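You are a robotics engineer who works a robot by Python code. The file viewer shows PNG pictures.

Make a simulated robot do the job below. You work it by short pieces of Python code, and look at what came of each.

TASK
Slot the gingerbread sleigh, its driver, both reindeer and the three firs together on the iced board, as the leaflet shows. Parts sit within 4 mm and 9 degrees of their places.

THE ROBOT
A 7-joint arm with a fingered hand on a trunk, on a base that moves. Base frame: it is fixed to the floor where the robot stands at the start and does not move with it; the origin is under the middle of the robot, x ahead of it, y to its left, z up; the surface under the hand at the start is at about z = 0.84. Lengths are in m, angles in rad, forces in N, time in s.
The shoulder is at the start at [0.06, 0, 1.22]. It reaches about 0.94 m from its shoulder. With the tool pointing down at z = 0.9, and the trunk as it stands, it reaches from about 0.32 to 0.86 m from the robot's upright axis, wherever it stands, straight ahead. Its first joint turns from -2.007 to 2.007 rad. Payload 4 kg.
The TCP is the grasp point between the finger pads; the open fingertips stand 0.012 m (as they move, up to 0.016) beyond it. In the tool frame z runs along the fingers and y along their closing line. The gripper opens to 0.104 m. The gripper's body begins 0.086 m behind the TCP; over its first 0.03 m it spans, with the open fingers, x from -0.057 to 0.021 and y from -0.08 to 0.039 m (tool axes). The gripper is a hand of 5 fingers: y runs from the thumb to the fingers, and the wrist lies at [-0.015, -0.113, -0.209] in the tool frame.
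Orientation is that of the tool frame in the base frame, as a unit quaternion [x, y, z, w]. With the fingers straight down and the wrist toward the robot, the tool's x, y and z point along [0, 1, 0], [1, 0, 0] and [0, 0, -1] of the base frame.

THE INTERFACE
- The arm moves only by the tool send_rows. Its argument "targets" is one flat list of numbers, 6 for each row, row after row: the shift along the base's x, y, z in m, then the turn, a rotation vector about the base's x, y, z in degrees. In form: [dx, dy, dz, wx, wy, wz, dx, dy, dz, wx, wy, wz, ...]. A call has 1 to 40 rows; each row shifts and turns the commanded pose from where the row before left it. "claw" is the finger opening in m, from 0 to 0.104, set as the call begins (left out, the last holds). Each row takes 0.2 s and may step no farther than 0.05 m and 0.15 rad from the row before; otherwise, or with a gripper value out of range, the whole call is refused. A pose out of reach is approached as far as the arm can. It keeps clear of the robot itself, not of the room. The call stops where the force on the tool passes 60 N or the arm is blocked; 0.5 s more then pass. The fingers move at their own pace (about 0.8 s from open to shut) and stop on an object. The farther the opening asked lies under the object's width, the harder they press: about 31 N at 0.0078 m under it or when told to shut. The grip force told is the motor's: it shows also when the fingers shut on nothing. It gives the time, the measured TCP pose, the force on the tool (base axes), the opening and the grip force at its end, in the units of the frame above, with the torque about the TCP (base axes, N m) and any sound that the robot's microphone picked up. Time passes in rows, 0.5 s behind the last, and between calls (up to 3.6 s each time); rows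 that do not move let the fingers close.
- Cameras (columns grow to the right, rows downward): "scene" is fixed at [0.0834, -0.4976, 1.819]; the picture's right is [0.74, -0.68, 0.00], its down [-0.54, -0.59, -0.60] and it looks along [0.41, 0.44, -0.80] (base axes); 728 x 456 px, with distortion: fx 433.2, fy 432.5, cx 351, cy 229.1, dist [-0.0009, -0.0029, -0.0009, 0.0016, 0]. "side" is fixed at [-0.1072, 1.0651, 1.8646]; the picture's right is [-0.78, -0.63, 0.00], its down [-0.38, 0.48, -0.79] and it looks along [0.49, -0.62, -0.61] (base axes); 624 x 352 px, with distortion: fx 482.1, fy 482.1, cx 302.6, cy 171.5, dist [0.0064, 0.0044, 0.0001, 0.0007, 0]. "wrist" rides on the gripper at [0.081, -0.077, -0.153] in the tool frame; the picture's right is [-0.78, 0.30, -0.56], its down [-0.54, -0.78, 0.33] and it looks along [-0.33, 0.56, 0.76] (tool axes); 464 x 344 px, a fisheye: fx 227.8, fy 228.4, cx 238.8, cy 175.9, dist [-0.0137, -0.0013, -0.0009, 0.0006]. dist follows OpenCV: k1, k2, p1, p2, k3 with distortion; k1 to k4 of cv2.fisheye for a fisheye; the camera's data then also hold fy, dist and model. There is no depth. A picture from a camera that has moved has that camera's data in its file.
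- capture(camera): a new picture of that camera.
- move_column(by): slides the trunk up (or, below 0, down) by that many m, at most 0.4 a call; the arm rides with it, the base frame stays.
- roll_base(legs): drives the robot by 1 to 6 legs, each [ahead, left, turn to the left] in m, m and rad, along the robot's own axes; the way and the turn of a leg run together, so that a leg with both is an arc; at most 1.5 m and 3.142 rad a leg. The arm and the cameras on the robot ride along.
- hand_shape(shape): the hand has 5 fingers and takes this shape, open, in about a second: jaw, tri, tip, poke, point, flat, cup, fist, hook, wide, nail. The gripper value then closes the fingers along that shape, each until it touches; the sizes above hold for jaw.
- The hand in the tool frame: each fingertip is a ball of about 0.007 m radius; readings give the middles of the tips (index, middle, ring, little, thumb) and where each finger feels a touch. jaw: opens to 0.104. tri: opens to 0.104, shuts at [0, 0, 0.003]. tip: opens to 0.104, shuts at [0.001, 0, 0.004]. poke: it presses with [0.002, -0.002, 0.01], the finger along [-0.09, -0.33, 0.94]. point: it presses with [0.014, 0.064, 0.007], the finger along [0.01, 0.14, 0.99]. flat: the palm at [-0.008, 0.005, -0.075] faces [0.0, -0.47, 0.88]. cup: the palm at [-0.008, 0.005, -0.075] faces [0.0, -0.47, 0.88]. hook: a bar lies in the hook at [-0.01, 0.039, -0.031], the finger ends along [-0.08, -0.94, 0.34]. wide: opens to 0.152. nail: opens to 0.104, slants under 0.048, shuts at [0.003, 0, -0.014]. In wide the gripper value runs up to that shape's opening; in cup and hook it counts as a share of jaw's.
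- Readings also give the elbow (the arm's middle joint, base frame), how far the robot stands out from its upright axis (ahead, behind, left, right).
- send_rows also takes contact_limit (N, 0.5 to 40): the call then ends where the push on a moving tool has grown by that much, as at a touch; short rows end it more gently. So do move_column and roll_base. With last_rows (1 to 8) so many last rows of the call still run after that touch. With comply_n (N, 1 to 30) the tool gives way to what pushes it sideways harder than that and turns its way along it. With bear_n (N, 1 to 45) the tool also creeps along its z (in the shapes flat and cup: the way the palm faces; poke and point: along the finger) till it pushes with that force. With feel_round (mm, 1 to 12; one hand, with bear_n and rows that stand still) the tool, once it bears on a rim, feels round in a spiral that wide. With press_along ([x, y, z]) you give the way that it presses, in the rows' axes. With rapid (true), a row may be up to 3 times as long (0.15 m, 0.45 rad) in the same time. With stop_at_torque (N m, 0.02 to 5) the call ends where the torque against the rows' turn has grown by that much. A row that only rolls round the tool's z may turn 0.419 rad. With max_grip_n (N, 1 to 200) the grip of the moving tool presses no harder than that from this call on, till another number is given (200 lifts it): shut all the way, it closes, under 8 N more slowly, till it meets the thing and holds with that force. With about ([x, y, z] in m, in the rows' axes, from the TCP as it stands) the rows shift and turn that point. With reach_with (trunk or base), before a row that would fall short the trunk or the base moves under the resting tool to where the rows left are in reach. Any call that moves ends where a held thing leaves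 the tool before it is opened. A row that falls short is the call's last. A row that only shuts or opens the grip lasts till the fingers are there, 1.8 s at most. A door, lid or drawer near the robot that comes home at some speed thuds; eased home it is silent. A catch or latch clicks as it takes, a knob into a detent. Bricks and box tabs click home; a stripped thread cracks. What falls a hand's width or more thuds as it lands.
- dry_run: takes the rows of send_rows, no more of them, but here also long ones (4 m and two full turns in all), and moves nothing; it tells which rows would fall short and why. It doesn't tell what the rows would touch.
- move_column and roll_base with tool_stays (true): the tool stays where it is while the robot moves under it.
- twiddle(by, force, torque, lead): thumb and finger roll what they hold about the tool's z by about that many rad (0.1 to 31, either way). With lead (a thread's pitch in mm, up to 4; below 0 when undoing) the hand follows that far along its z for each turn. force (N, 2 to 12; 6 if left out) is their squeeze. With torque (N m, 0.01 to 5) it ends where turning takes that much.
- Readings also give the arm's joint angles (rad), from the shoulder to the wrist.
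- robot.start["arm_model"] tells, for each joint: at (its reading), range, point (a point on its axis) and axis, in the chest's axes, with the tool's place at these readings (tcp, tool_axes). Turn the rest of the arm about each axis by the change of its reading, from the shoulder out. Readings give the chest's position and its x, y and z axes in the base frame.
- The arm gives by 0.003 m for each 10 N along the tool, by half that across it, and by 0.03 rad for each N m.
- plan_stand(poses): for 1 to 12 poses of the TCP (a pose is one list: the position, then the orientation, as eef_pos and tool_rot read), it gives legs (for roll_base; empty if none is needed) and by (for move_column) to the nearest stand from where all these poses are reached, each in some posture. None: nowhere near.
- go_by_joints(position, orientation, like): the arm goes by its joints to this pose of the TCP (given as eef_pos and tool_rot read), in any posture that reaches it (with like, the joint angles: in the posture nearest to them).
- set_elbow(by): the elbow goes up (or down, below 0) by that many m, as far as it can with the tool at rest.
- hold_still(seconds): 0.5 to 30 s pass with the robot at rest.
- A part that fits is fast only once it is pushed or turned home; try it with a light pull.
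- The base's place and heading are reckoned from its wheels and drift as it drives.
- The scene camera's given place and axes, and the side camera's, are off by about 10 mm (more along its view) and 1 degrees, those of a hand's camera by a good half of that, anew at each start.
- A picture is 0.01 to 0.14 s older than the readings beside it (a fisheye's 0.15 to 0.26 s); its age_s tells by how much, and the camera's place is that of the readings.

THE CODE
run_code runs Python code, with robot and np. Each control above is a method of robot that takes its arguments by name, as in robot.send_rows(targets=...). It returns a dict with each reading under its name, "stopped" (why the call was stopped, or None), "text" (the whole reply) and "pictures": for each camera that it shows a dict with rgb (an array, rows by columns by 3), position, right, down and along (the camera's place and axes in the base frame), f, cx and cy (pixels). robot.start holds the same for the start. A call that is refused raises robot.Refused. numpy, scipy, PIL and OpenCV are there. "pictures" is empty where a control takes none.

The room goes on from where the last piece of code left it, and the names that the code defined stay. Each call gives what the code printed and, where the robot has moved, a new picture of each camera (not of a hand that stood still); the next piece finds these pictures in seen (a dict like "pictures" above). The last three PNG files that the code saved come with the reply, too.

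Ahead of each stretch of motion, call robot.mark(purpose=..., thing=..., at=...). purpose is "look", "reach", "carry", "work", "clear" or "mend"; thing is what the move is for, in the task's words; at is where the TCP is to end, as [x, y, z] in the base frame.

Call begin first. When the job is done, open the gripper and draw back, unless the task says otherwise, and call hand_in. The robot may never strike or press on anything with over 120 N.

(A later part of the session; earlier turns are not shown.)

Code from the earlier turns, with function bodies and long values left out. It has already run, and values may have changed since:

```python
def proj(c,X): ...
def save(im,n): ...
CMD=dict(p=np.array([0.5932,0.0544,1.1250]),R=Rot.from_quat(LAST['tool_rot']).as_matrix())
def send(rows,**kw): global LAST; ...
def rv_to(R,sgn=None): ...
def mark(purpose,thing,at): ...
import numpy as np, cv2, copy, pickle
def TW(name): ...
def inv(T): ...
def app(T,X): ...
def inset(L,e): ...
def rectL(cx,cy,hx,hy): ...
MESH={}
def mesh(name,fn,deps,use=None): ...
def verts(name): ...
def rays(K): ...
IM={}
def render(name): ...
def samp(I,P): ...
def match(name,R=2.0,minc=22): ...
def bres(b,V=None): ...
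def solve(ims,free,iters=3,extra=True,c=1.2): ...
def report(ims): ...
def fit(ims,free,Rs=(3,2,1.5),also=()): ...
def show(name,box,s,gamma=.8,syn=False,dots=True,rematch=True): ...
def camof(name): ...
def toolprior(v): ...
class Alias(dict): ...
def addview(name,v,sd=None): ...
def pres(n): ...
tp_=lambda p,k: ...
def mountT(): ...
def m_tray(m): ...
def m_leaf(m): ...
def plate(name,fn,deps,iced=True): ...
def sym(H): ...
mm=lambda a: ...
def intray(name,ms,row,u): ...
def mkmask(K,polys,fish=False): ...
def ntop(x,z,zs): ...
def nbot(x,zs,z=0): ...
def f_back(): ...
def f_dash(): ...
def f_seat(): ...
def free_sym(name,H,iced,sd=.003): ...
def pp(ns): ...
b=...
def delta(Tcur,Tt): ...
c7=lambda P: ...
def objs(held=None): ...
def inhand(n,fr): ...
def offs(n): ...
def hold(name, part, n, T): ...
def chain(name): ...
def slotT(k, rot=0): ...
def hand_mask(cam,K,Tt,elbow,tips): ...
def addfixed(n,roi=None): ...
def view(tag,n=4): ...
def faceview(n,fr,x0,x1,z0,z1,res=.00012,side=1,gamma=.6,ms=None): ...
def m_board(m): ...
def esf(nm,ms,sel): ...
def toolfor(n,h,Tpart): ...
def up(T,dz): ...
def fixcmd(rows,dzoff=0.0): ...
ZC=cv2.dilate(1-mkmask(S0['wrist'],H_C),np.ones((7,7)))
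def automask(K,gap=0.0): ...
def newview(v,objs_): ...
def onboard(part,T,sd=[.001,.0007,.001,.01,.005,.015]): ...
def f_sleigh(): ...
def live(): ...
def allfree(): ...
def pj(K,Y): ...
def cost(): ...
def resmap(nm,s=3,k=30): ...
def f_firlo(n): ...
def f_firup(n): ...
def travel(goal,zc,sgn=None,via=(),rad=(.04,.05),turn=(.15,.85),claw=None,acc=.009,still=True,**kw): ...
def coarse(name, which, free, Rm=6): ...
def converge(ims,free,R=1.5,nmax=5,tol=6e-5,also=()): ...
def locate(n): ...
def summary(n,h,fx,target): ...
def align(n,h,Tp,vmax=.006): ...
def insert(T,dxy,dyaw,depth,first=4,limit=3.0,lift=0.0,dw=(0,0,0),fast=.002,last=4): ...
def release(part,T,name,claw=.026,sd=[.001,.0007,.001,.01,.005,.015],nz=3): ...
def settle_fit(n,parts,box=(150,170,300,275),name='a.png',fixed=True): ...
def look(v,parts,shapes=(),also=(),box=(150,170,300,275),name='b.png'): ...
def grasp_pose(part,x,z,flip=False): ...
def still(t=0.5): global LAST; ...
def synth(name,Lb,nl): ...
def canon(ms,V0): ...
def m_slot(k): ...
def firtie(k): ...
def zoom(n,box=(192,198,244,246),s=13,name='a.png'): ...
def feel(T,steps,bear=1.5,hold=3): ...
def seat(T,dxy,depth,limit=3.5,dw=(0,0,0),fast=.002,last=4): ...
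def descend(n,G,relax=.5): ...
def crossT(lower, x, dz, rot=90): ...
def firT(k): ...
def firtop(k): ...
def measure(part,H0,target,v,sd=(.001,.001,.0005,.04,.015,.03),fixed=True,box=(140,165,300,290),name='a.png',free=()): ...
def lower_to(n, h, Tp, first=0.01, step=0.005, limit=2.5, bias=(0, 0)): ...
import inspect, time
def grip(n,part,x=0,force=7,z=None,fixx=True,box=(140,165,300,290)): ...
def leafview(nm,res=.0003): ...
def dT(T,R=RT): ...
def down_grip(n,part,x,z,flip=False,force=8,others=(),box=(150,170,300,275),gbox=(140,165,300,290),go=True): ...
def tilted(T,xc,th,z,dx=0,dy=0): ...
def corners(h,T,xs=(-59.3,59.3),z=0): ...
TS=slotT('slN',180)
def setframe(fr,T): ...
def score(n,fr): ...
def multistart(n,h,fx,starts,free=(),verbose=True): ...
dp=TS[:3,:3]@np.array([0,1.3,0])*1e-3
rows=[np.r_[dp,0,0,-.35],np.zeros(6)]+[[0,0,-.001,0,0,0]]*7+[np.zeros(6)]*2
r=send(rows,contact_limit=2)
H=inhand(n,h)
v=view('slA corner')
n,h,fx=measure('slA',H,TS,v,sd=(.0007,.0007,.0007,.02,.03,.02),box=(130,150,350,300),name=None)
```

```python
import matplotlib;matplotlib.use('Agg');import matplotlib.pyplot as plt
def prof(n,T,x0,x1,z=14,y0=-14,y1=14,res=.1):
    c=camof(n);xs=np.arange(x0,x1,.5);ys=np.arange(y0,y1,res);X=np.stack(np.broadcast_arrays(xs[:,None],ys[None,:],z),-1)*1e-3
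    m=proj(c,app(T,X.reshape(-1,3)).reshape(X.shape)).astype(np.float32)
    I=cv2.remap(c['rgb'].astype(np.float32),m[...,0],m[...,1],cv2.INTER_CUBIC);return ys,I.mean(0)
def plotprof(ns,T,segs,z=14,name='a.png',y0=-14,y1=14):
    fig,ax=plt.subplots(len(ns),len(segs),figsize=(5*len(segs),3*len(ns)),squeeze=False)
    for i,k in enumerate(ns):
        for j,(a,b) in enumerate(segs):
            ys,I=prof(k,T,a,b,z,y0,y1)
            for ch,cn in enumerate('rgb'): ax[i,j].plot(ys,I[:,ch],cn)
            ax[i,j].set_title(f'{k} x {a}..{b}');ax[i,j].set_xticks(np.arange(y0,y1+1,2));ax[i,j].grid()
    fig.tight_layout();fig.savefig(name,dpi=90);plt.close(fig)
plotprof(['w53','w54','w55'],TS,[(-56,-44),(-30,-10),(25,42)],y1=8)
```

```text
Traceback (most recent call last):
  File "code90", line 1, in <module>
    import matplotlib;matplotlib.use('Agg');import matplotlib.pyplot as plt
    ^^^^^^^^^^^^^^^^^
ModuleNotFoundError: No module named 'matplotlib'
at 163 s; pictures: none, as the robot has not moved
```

```python
def prof(n,T,x0,x1,z=14,y0=-14,y1=14,res=.1):
    c=camof(n);xs=np.arange(x0,x1,.5);ys=np.arange(y0,y1,res);X=np.stack(np.broadcast_arrays(xs[:,None],ys[None,:],z),-1)*1e-3
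    m=proj(c,app(T,X.reshape(-1,3)).reshape(X.shape)).astype(np.float32)
    I=cv2.remap(c['rgb'].astype(np.float32),m[...,0],m[...,1],cv2.INTER_CUBIC);return ys,I.mean(0)
def plotprof(ns,T,segs,z=14,name='a.png',y0=-14,y1=14):
    Wd,Hh=520,280;out=[]
    for k in ns:
        row=[]
        for a,b in segs:
            im=np.full((Hh,Wd,3),255,np.uint8);ys,I=prof(k,T,a,b,z,y0,y1);px=lambda y:(y-y0)/(y1-y0)*(Wd-10)+5
            for y in range(int(y0),int(y1)+1):
                cv2.line(im,(int(px(y)),0),(int(px(y)),Hh-18),(225,225,225) if y%2 else (170,170,170),1)
                if y%2==0: cv2.putText(im,str(y),(int(px(y))-10,Hh-4),0,.42,(0,0,0),1,cv2.LINE_AA)
            for ch,col in enumerate([(220,0,0),(0,160,0),(0,0,220)]): cv2.polylines(im,[np.round(np.c_[px(ys),Hh-20-I[:,ch]]*16).astype(np.int32)],False,col,1,cv2.LINE_AA,4)
            cv2.putText(im,f'{k} x {a}..{b}',(8,14),0,.5,(0,0,0),1,cv2.LINE_AA);row.append(im)
        out.append(np.hstack(row))
    save(np.vstack(out),name)
plotprof(['w53','w54','w55'],TS,[(-54,-44),(-30,-10),(25,42)],y1=8)
for k in ['w53','w54','w55']: print(k,(app(inv(TS),camof(k)['position'])*1e3).round(1) if 'position' in camof(k) else camof(k).keys())
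```

```text
w53 [-110.3  -66.6  221.1]
w54 [-114.6  -78.1  202.6]
w55 [-114.1  -75.7  199.7]
at 163 s; pictures: a.png
```

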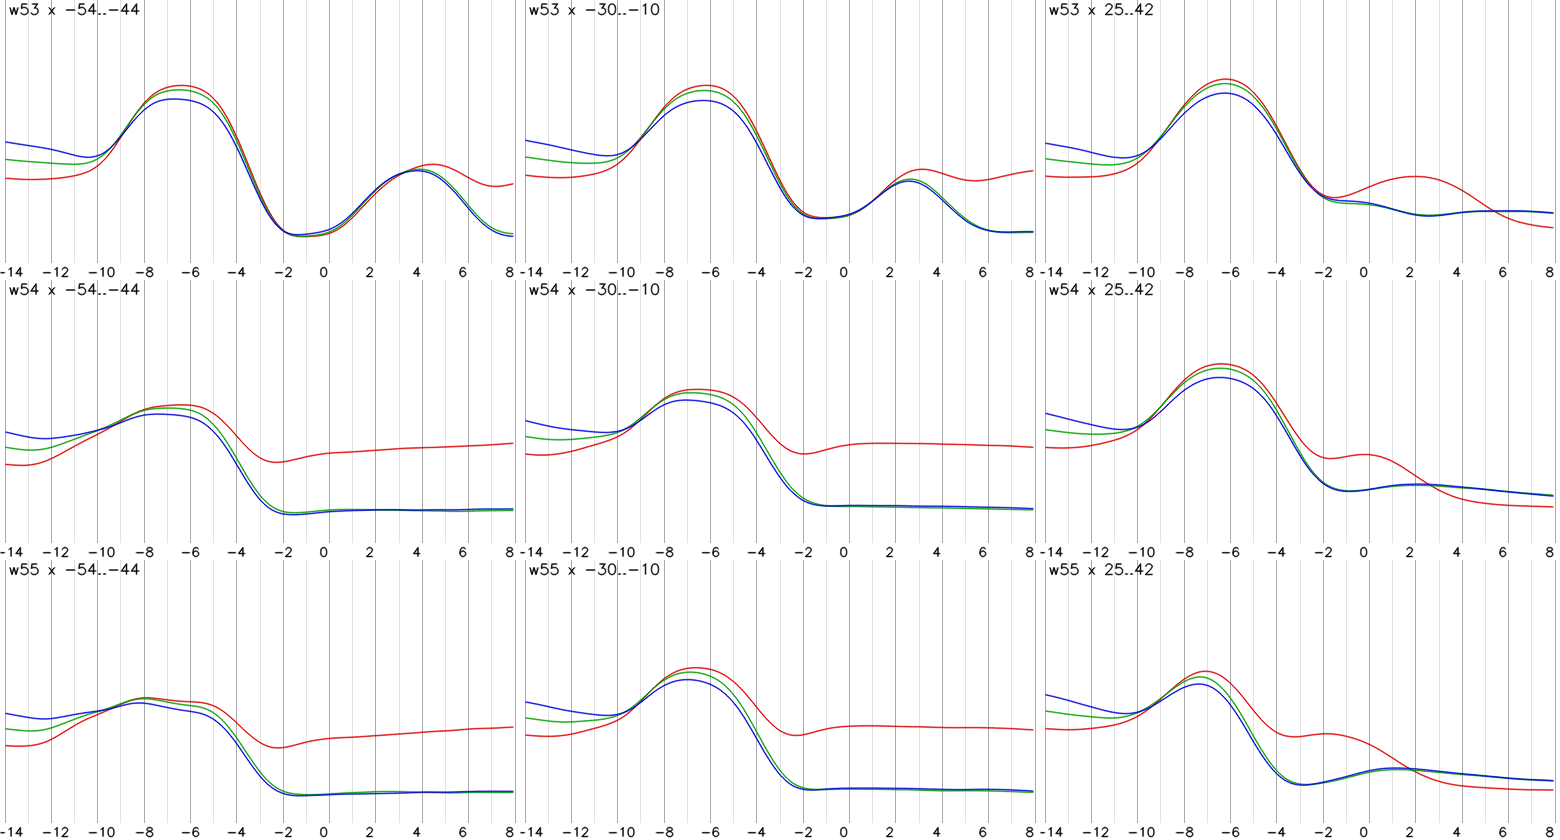

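```python
def ov(n,box=(150,150,350,300),s=4):
    I=IM[n]['K']['rgb'].copy().astype(np.float32);m=IM[n]['mask']==0;I[m]=I[m]*.5+np.array([0,128,0]);x0,y0,x1,y1=box
    o=cv2.resize(np.clip(I[y0:y1,x0:x1],0,255).astype(np.uint8),None,fx=s,fy=s,interpolation=cv2.INTER_NEAREST)
    z=cv2.resize((ZC>0).astype(np.uint8)[y0:y1,x0:x1],None,fx=s,fy=s,interpolation=cv2.INTER_NEAREST)
    cs,_=cv2.findContours(z,cv2.RETR_LIST,cv2.CHAIN_APPROX_NONE);cv2.drawContours(o,cs,-1,(255,255,0),1);return o
save(np.hstack([ov('w53'),ov('w55')]),'a.png');print(MESH['sleigh'].keys());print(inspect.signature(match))
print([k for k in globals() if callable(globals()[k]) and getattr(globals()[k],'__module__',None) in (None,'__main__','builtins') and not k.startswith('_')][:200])
```

```text
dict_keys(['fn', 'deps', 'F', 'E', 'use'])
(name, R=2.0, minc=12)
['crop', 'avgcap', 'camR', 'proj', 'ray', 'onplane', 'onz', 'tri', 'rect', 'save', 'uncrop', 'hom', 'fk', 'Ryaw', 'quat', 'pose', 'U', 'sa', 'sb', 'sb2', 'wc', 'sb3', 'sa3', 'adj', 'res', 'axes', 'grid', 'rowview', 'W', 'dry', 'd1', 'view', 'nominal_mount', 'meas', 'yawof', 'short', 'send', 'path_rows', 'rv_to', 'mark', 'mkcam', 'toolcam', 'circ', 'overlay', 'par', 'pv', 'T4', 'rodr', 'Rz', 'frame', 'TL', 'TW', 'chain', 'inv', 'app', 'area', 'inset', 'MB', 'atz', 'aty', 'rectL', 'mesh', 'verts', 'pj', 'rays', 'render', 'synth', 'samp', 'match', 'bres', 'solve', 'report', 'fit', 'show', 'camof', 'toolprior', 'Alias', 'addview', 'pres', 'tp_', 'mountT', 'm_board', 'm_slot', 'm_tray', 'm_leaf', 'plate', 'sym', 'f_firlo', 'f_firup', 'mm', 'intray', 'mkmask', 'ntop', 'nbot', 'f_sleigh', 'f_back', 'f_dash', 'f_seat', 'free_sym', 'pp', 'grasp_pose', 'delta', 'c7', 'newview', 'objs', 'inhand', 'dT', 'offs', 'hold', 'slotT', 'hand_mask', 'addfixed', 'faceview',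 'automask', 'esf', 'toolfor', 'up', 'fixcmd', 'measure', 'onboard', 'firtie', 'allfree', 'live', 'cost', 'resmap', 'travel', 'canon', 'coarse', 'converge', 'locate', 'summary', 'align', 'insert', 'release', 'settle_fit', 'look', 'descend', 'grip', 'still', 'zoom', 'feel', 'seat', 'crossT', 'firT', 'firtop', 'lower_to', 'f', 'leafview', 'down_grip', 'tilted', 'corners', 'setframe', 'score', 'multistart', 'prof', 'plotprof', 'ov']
at 163 s; pictures: a.png
```

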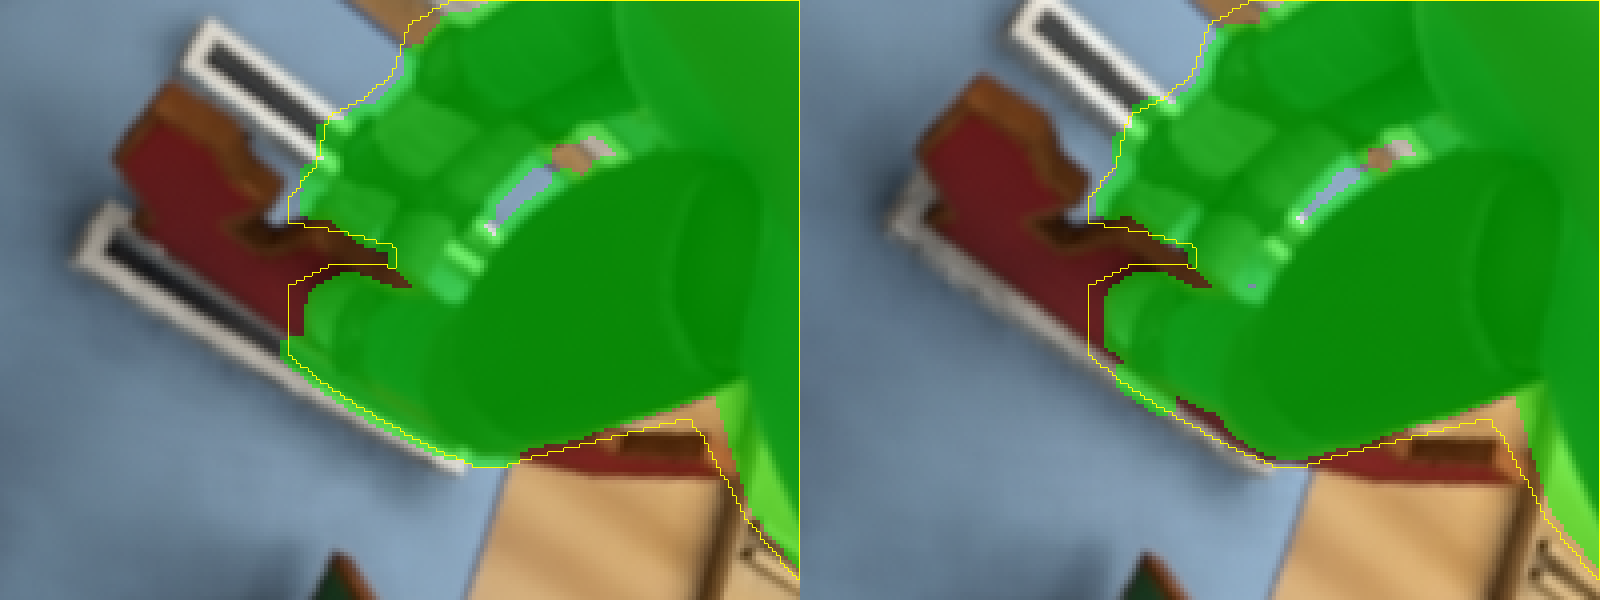

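```python
M_=MESH['sleigh'];V=verts('sleigh');E=np.array(M_['E']);print(E.shape,type(M_['use']),np.shape(M_['use']))
u=np.array(M_['use']);print(u.astype(int).tolist() if u.ndim else u)
for i,e in enumerate(E):
    a,b=V[int(e[0])],V[int(e[1])]
    if max(a[2],b[2])<.004: print(i,e,(a*1e3).round(1),(b*1e3).round(1))
import dis;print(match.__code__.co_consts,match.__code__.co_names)
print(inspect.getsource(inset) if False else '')
```

```text
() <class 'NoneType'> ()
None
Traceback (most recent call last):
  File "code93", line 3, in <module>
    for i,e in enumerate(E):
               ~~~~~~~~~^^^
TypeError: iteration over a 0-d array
at 163 s; pictures: none, as the robot has not moved
```

```python
print(type(M_['E']),len(M_['E']),list(M_['E'].items())[:5] if isinstance(M_['E'],dict) else M_['E'])
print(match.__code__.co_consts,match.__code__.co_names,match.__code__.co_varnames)
import io,contextlib
s=io.StringIO()
with contextlib.redirect_stdout(s): dis.dis(match)
print(len(s.getvalue()))
b=[b for b in IM['w55']['M'] if b['fr']==h][0];print(b.keys());print(sorted(set(zip(b['i'].tolist(),b['j'].tolist()))));print((V[:32]*1e3).round(1).tolist(),len(V))
```

```text
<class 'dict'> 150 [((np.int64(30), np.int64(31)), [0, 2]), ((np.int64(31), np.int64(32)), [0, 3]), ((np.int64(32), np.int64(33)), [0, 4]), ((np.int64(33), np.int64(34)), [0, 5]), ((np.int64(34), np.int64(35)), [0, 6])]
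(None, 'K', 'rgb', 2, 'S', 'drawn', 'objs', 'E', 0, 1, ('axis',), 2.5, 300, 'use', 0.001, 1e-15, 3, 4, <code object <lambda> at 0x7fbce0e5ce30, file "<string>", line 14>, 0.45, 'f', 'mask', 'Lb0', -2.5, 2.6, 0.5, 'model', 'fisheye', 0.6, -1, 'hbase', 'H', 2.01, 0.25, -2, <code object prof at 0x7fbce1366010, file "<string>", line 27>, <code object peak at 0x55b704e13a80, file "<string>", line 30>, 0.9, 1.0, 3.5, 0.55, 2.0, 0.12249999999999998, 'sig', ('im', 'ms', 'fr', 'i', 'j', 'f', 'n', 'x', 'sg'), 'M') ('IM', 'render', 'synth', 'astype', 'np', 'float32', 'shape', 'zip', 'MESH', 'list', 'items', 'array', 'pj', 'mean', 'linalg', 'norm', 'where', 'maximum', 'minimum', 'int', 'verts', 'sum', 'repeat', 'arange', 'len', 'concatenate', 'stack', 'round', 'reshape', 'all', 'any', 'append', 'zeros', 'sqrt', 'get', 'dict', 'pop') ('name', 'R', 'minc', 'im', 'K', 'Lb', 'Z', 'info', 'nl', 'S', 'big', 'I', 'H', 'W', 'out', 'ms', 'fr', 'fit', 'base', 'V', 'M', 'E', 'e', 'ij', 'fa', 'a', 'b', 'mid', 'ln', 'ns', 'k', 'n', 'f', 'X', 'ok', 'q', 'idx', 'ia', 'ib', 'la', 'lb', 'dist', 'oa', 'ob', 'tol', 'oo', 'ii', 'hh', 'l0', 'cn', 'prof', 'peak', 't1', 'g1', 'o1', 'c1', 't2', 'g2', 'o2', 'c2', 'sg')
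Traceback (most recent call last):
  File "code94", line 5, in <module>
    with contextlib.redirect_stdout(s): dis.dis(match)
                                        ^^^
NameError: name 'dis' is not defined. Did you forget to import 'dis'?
at 163 s; pictures: none, as the robot has not moved
```

```python
def moveto(n,h,Tp,k=None):
    goal=toolfor(n,h,Tp);dp,dw=delta(TW('t'+n),goal);print('move',(dp*1e3).round(2),dw.round(2))
    k=k or max(1,int(np.ceil(np.linalg.norm(dw)/1.5)),int(np.ceil(np.linalg.norm(dp)/.002)))
    return [np.r_[dp/k,dw/k]]*k
mark('mend','sleigh side',CMD['p']+[0,0,-.004])
rows=moveto(n,h,tilted(TS,-59.3,-3.2,15.8,1.5,.8))+[np.zeros(6)]+[[0,0,-.001,0,0,0]]*5+[np.zeros(6)]*2
r=send(rows,contact_limit=1.8)
if r['stopped']: fixcmd(rows,0)
H=inhand(n,h);v=view('slA corner');n,h,fx=measure('slA',H,TS,v,sd=(.0007,.0007,.0007,.02,.03,.02),box=(130,150,350,300),name=None);corners(h,TS)
zoom(n,box=(160,165,280,275),s=7);plotprof([n],TS,[(-54,-44),(-30,-10),(25,42)],y1=8,name='b.png')
```

```text
move [0.46 0.78 2.13] [-2.95 -1.3   1.51]
t 165.1 stop None p [0.7033 0.3167 0.9041] meas-cmd mm [ 0.1  2.5 -1.1] deg [ 0.17 -0.22  0.29] F [-0.1, -0.8, -0.7] T [-0.01, 0.0, 0.0] gap 0.0009 grip 9.0
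    mean force: [-0.01, 0.29, -0.41]
    fingertips: [[0.0094, 0.0075, 0.0046], [-0.0082, 0.0051, 0.0044], [-0.0255, -0.0047, -0.0651], [-0.0367, -0.0056, -0.0707], [0.0004, -0.0122, 0.0026]]
    touch: [[0.0083, 0.0011, 0.0038], [-0.0069, -0.0001, 0.0036], -, -, [0.0006, -0.0075, 0.0039]]
    joint angles: [-1.049, 1.082, -0.606, 1.681, 0.283, 0.028, 0.391]
    joints allow a turn about the tool's z of: [2.618, -3.665]
w56 board:158/0.27 tray:45/0.13 leaf:161/0.32 s_firL:20/0.68 s_firM:21/0.60 s_firS:7/0.19 s_slN:53/0.34 s_slF:72/0.45 s_dAh:103/0.39 s_dAf:105/0.18 s_dBh:136/0.16 s_dBf:82/0.13 sleigh:29/1.10 firLlo:61/0.50 firMlo:69/1.16 firSlo:8/0.12 firLup:169/0.41 firMup:261/0.54 firSup:18/0.71 sleigh:212/0.32
w56scene sleigh:24/0.27
w56side sleigh:20/0.16
held (array([-18.01,  -4.63,  42.64]), array([-0.63,  4.18,  5.13])) +- [0.2 0.2 0.2 2.4 2.7 1.5]
tips in part [[-31.1, 9.9, 35.8], [-13.4, 9.1, 37.3], [-20.6, -8.9, 38.7]]
PART IN TARGET (array([ 1.74,  0.12, 14.04]), array([ 1.26, -5.1 , -0.53]))
true-cmd (array([-0.15, -0.08, -0.14]), array([ 0.04, -0.08,  0.26]))
corners in target [[-57.33, 0.73, 8.78], [60.8, -0.49, 19.31]]
at 165 s; pictures: scene, wrist, side, a.png, b.png
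```

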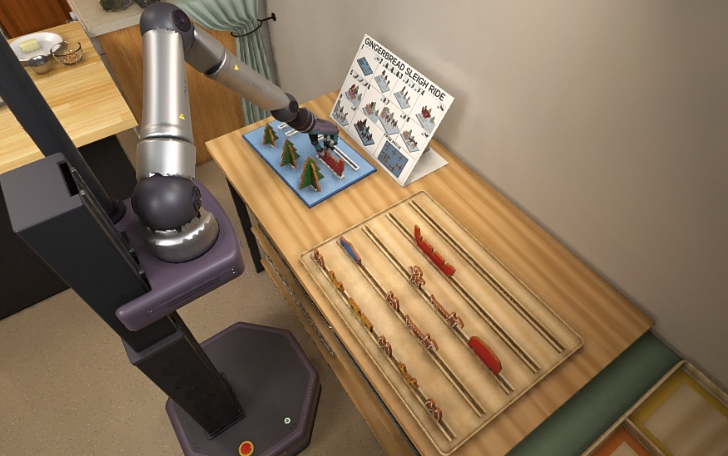

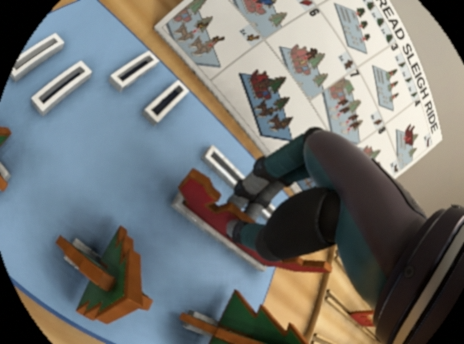

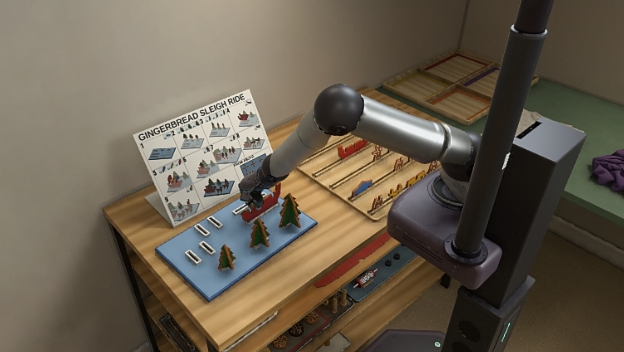

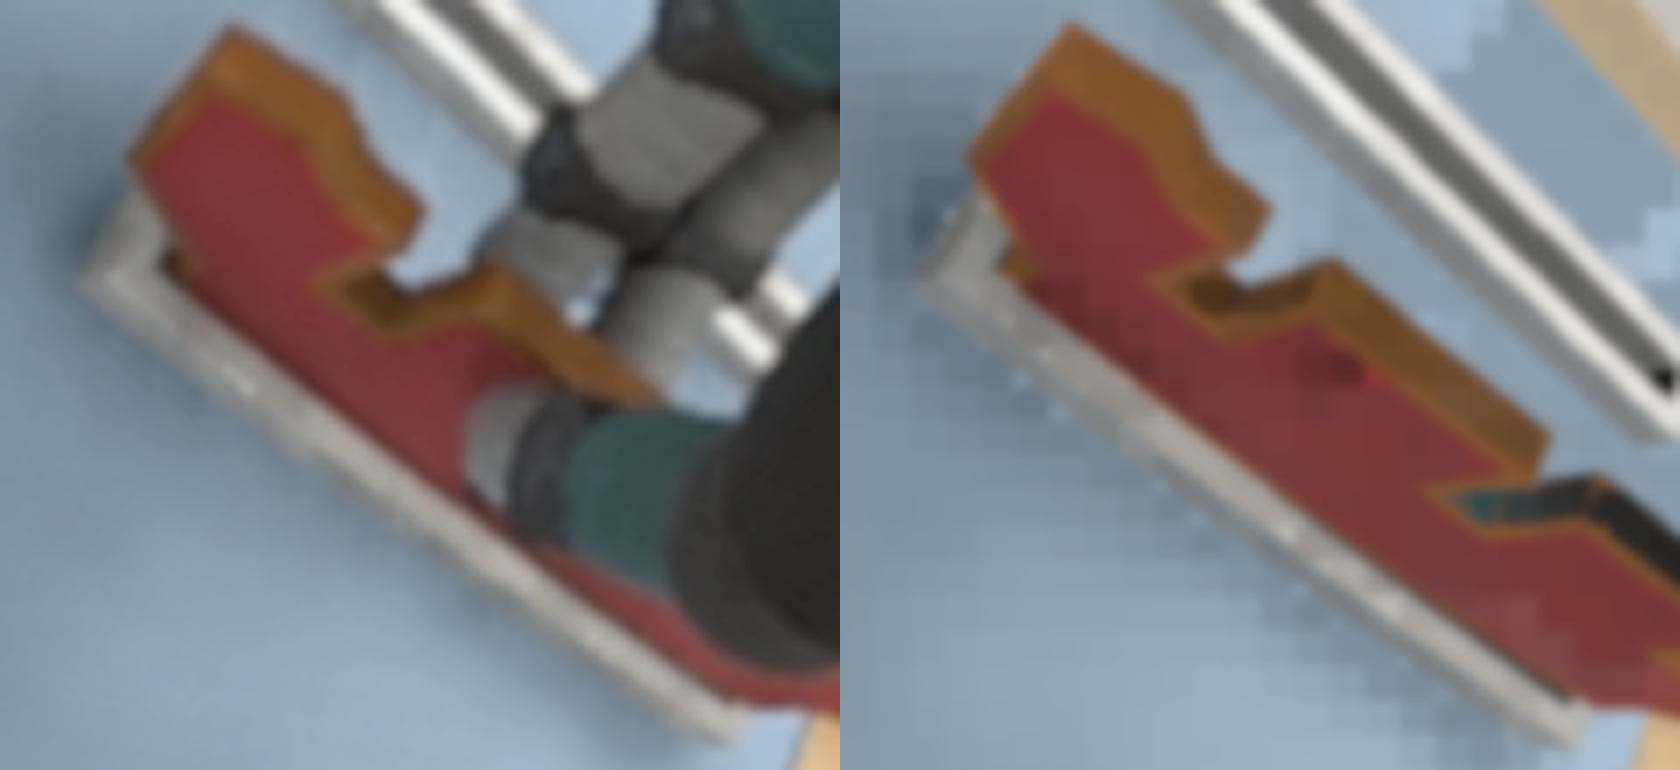

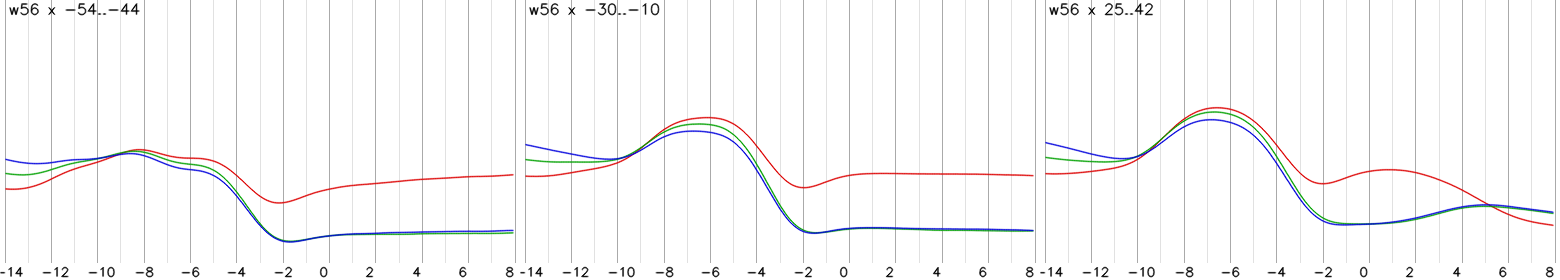

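```python
def through(n,h,Tps,ks):
    # rows that take the held part through the poses Tps
    A=TW('t'+n);rows=[]
    for Tp,k in zip(Tps,ks):
        B=toolfor(n,h,Tp);dp,dw=delta(A,B);rows+=[np.r_[dp/k,dw/k]]*k;A=B;print('  leg',(dp*1e3).round(2),dw.round(2))
    return rows
mark('work','sleigh side',CMD['p']+[0,0,-.008])
rows=through(n,h,[tilted(TS,-59.3,-3.8,9,-.1,.5),tilted(TS,-59.3,0,8.5,0,.3),tilted(TS,-59.3,0,3,0,.3)],[2,5,5])+[np.zeros(6)]*2
r=send(rows,contact_limit=3)
if r['stopped']: fixcmd(rows,0)
H=inhand(n,h);v=view('slA in');n,h,fx=measure('slA',H,TS,v,sd=(.0007,.0007,.0007,.02,.03,.02),box=(130,150,350,300),name=None);corners(h,TS)
zoom(n,box=(160,165,345,285),s=5)
```

```text
leg [ 1.15  1.   -0.62] [1.41 1.16 0.49]
  leg [-0.46 -2.88 -2.92] [ 3.78 -0.34 -0.  ]
  leg [-0.   0.  -5.5] [0. 0. 0.]
t 168.2 stop stopped in row 13: the force on the tool changed by as much as was asked; the commanded pose now lies on the row's line, as far along as the tool got p [0.703  0.3124 0.8968] meas-cmd mm [-0.2 -1.8 -8.4] deg [5.37 0.76 0.85] F [-0.7, 0.7, 1.2] T [-0.01, -0.02, 0.01] gap 0.0044 grip 9.1
    fingertips: [[0.0081, 0.0075, 0.0041], [-0.0088, 0.0045, 0.0028], [-0.0255, -0.0047, -0.0651], [-0.0367, -0.0056, -0.0707], [0.0004, -0.0122, 0.0026]]
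    touch: [[0.009, 0.0018, 0.004], [-0.0091, -0.0002, 0.0023], -, -, [-0.0014, -0.006, 0.0034]]
    joint angles: [-0.892, 1.028, -0.45, 1.7, 0.241, -0.051, 0.342]
    joints allow a turn about the tool's z of: [2.793, -3.665]
    stopped in row 13: the force on the tool changed by as much as was asked; the commanded pose now lies on the row's line, as far along as the tool got
w57 board:190/0.21 tray:28/0.24 leaf:171/0.32 s_firL:17/0.76 s_firM:15/0.29 s_firS:12/0.32 s_slN:59/0.37 s_slF:68/0.38 s_dAh:102/0.35 s_dAf:105/0.16 s_dBh:132/0.17 s_dBf:110/0.12 firLlo:54/0.48 firMlo:66/0.76 firSlo:13/0.17 firLup:174/0.36 firMup:147/0.67 firSup:21/0.76 sleigh:213/0.32
w57scene sleigh:29/0.24
w57side sleigh:28/0.25
held (array([-18.65,  -4.62,  41.91]), array([-0.31,  4.26,  5.53])) +- [0.2 0.2 0.2 2.9 2.6 1.5]
tips in part [[-30.5, 9.6, 35.6], [-13.6, 8.2, 38.2], [-21.1, -9.3, 37.9]]
PART IN TARGET (array([0.28, 0.43, 6.32]), array([-0.41,  0.13, -0.37]))
true-cmd (array([-0.01,  0.15,  1.82]), array([ 0.13, -0.  ,  0.29]))
corners in target [[-59.02, 0.81, 6.46], [59.58, 0.05, 6.19]]
at 168 s; pictures: scene, wrist, side, a.png
```

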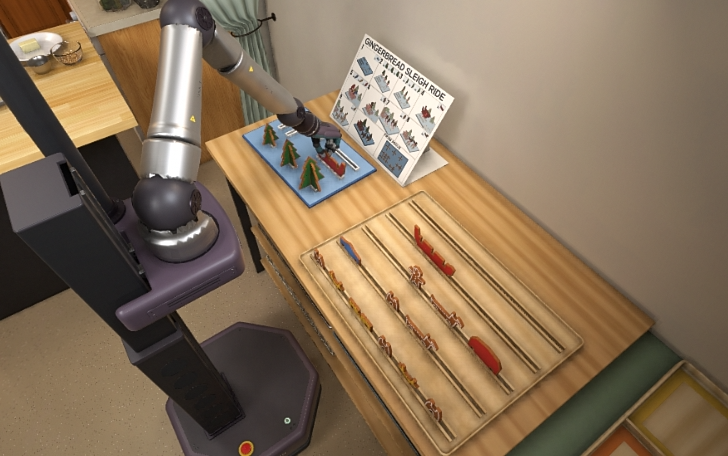

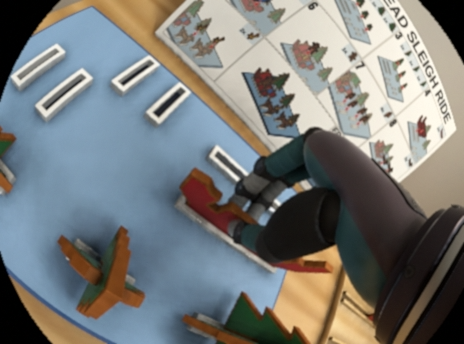

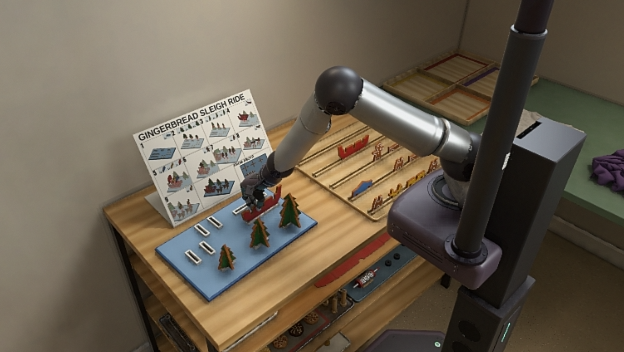

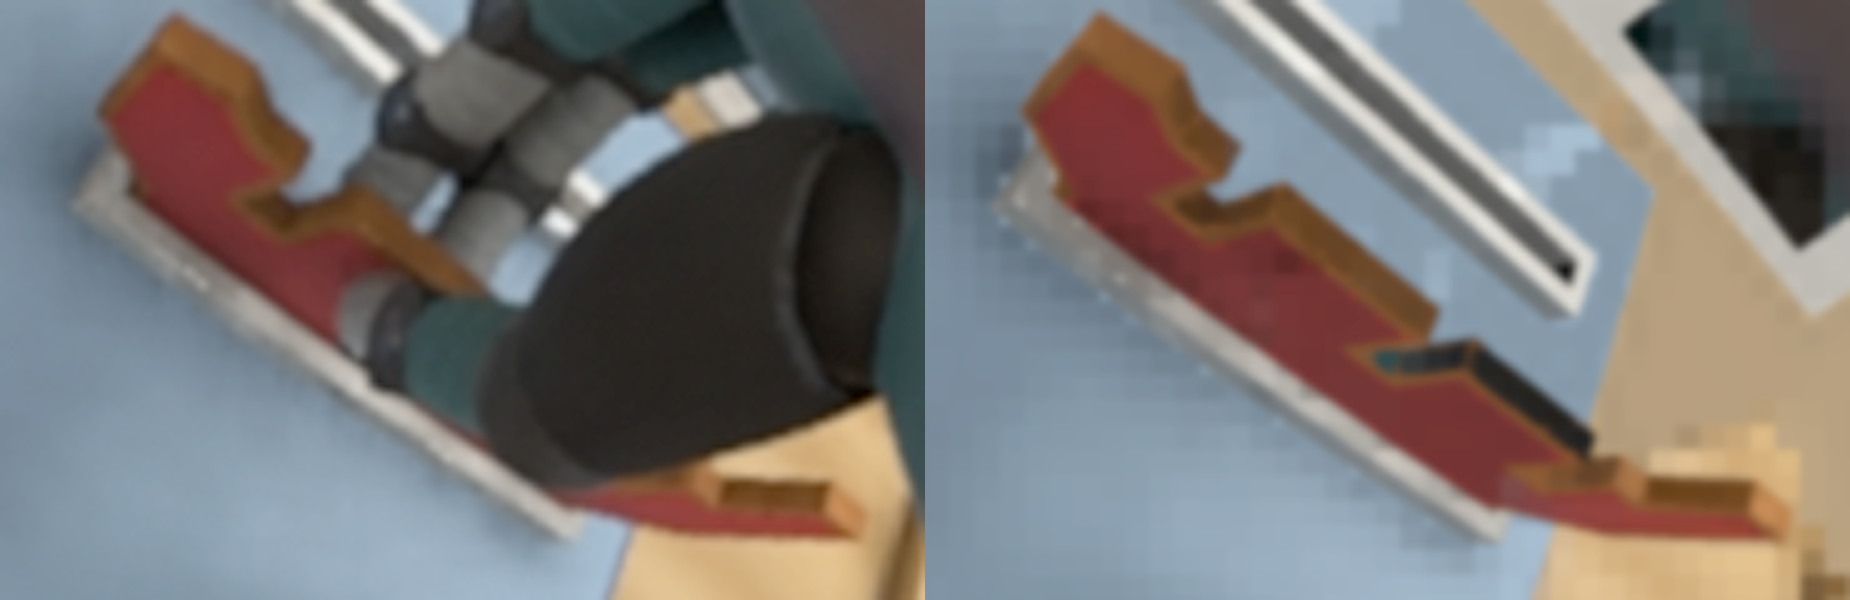

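```python
n=release('slA',up(TS,.0045),'sleigh side')
settle_fit(n,['slA'],box=(130,150,350,300));print(dT(inv(TS)@TW('BslA'),np.eye(3)))
```

```text
t 169.7 stop None p [0.7032 0.3124 0.8967] meas-cmd mm [-0.7  0.1 -0.1] deg [ 0.1  -0.13  0.24] F [-0.3, 0.5, -0.1] T [-0.04, 0.01, -0.01] gap 0.027 grip 0.0
    mean force: [-0.03, -0.05, 0.42]
    fingertips: [[0.0099, 0.0199, 0.0041], [-0.0089, 0.0198, 0.0041], [-0.0242, -0.0068, -0.056], [-0.0363, -0.0088, -0.0633], [-0.0005, -0.0205, 0.0036]]
    joint angles: [-0.894, 1.03, -0.452, 1.7, 0.243, -0.051, 0.344]
    joints allow a turn about the tool's z of: [2.793, -3.665]
w58 board:186/0.17 tray:28/0.19 leaf:164/0.31 s_firL:20/0.64 s_firM:18/0.45 s_firS:11/0.40 s_slN:43/0.27 s_slF:72/0.43 s_dAh:102/0.38 s_dAf:105/0.14 s_dBh:132/0.12 s_dBf:108/0.12 firLlo:67/0.56 firMlo:55/0.67 firSlo:14/0.27 firLup:170/0.37 firMup:150/0.70 firSup:19/0.74 sleigh:188/0.31
true-cmd (array([0.03, 0.07, 1.69]), array([ 0.09, -0.06,  0.28]))
BslA [ 0.3  0.4  1.5  4.4  1.9 -6. ] +- [0.2 0.2 0.2 3.3 2.5 1.5]
(array([0.34, 0.42, 6.03]), array([ 0.25,  0.11, -0.34]))
at 170 s; pictures: scene, wrist, side, a.png
```

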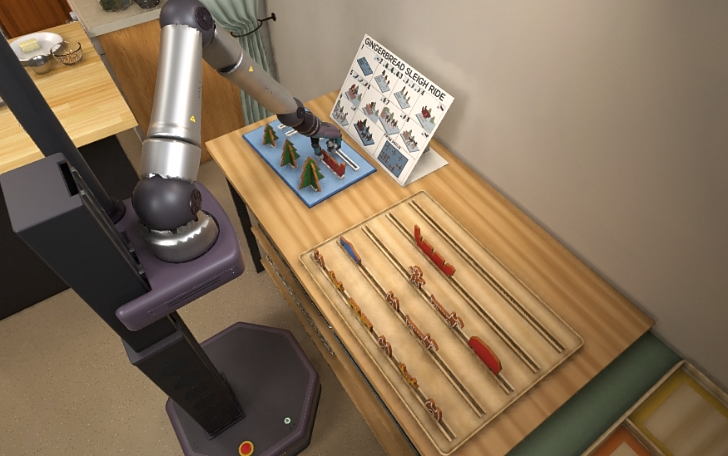

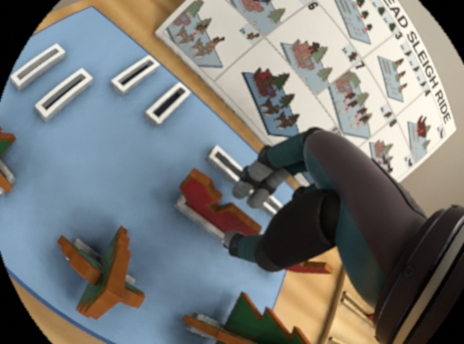

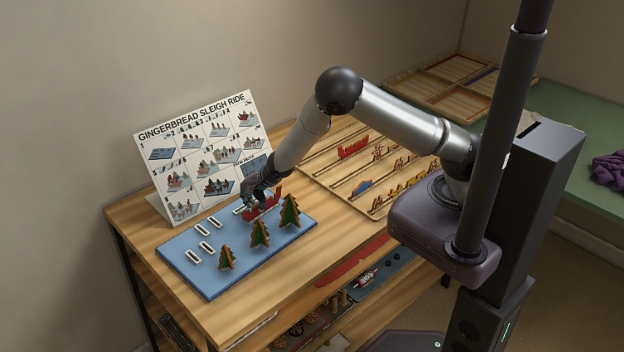

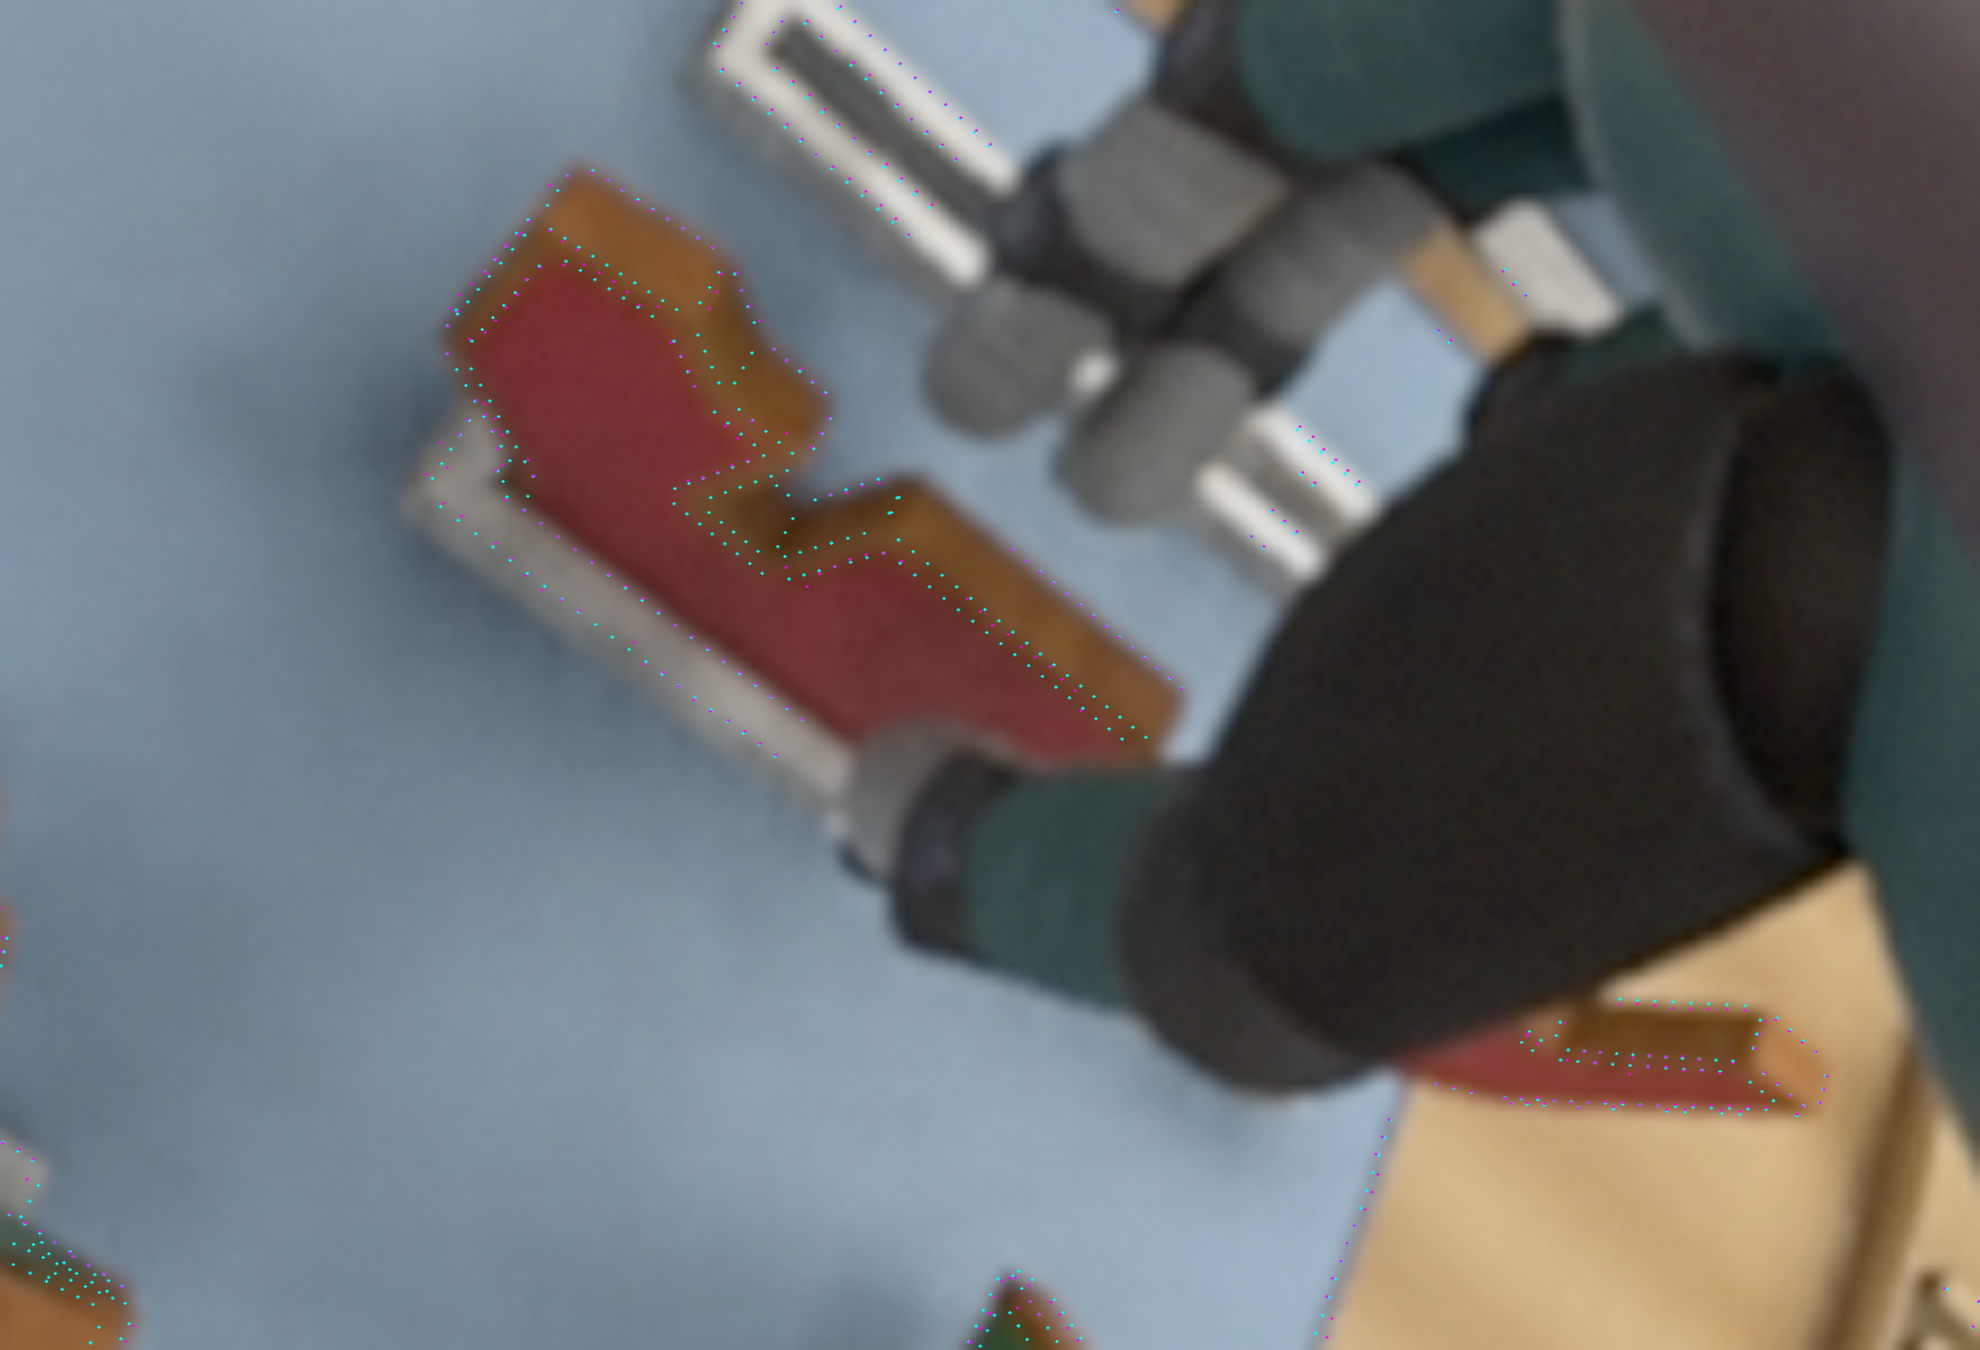

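```python
G=grasp_pose('slB',-.0225,.038,flip=True);print(G[:3,3],CMD['p'],rv_to(G[:3,:3],1))
mark('reach','sleigh side',G[:3,3])
travel(up(G,.05),1.01,sgn=1,rad=(.05,.06),turn=(.12,.9),acc=.011)
v=view('over slB');n=look(v,['slB'],box=(130,150,330,300))
```

```text
[ 0.66340623 -0.17757647  0.89027258] [0.70387461 0.31233791 0.8968    ] [  1.90000711   6.09384043 171.31881261]
rows 34
t 179.3 stop None p [ 0.6615 -0.1752  0.9424] meas-cmd mm [-3.2  1.7  1.6] deg [-0.21  0.42  0.12] F [-0.6, -0.5, 0.0] T [0.01, 0.0, 0.0] gap 0.027 grip 0.1
    mean force: [0.07, 0.07, -0.05]
    fingertips: [[0.0099, 0.0199, 0.0041], [-0.0089, 0.0198, 0.0041], [-0.0251, -0.0067, -0.0552], [-0.0361, -0.0091, -0.0619], [-0.0005, -0.0205, 0.0036]]
    joint angles: [0.138, 1.504, -0.869, 0.529, -2.562, -1.859, -0.539]
    joints allow a turn about the tool's z of: [6.283, -2.443]
w59 board:20/0.27 tray:1955/0.24 s_slF:1/0.09 sleigh:111/0.62 back:96/0.71 seat:76/0.42
true-cmd (array([-1.79,  1.83,  1.56]), array([-0.18,  0.14,  0.19]))
TslB [ 1.3  0.4  0.  -2.7  0.  -2.7] +- [0.1 0.2 0.  3.7 0.  1.8]
at 179 s; pictures: scene, wrist, side, b.png
```

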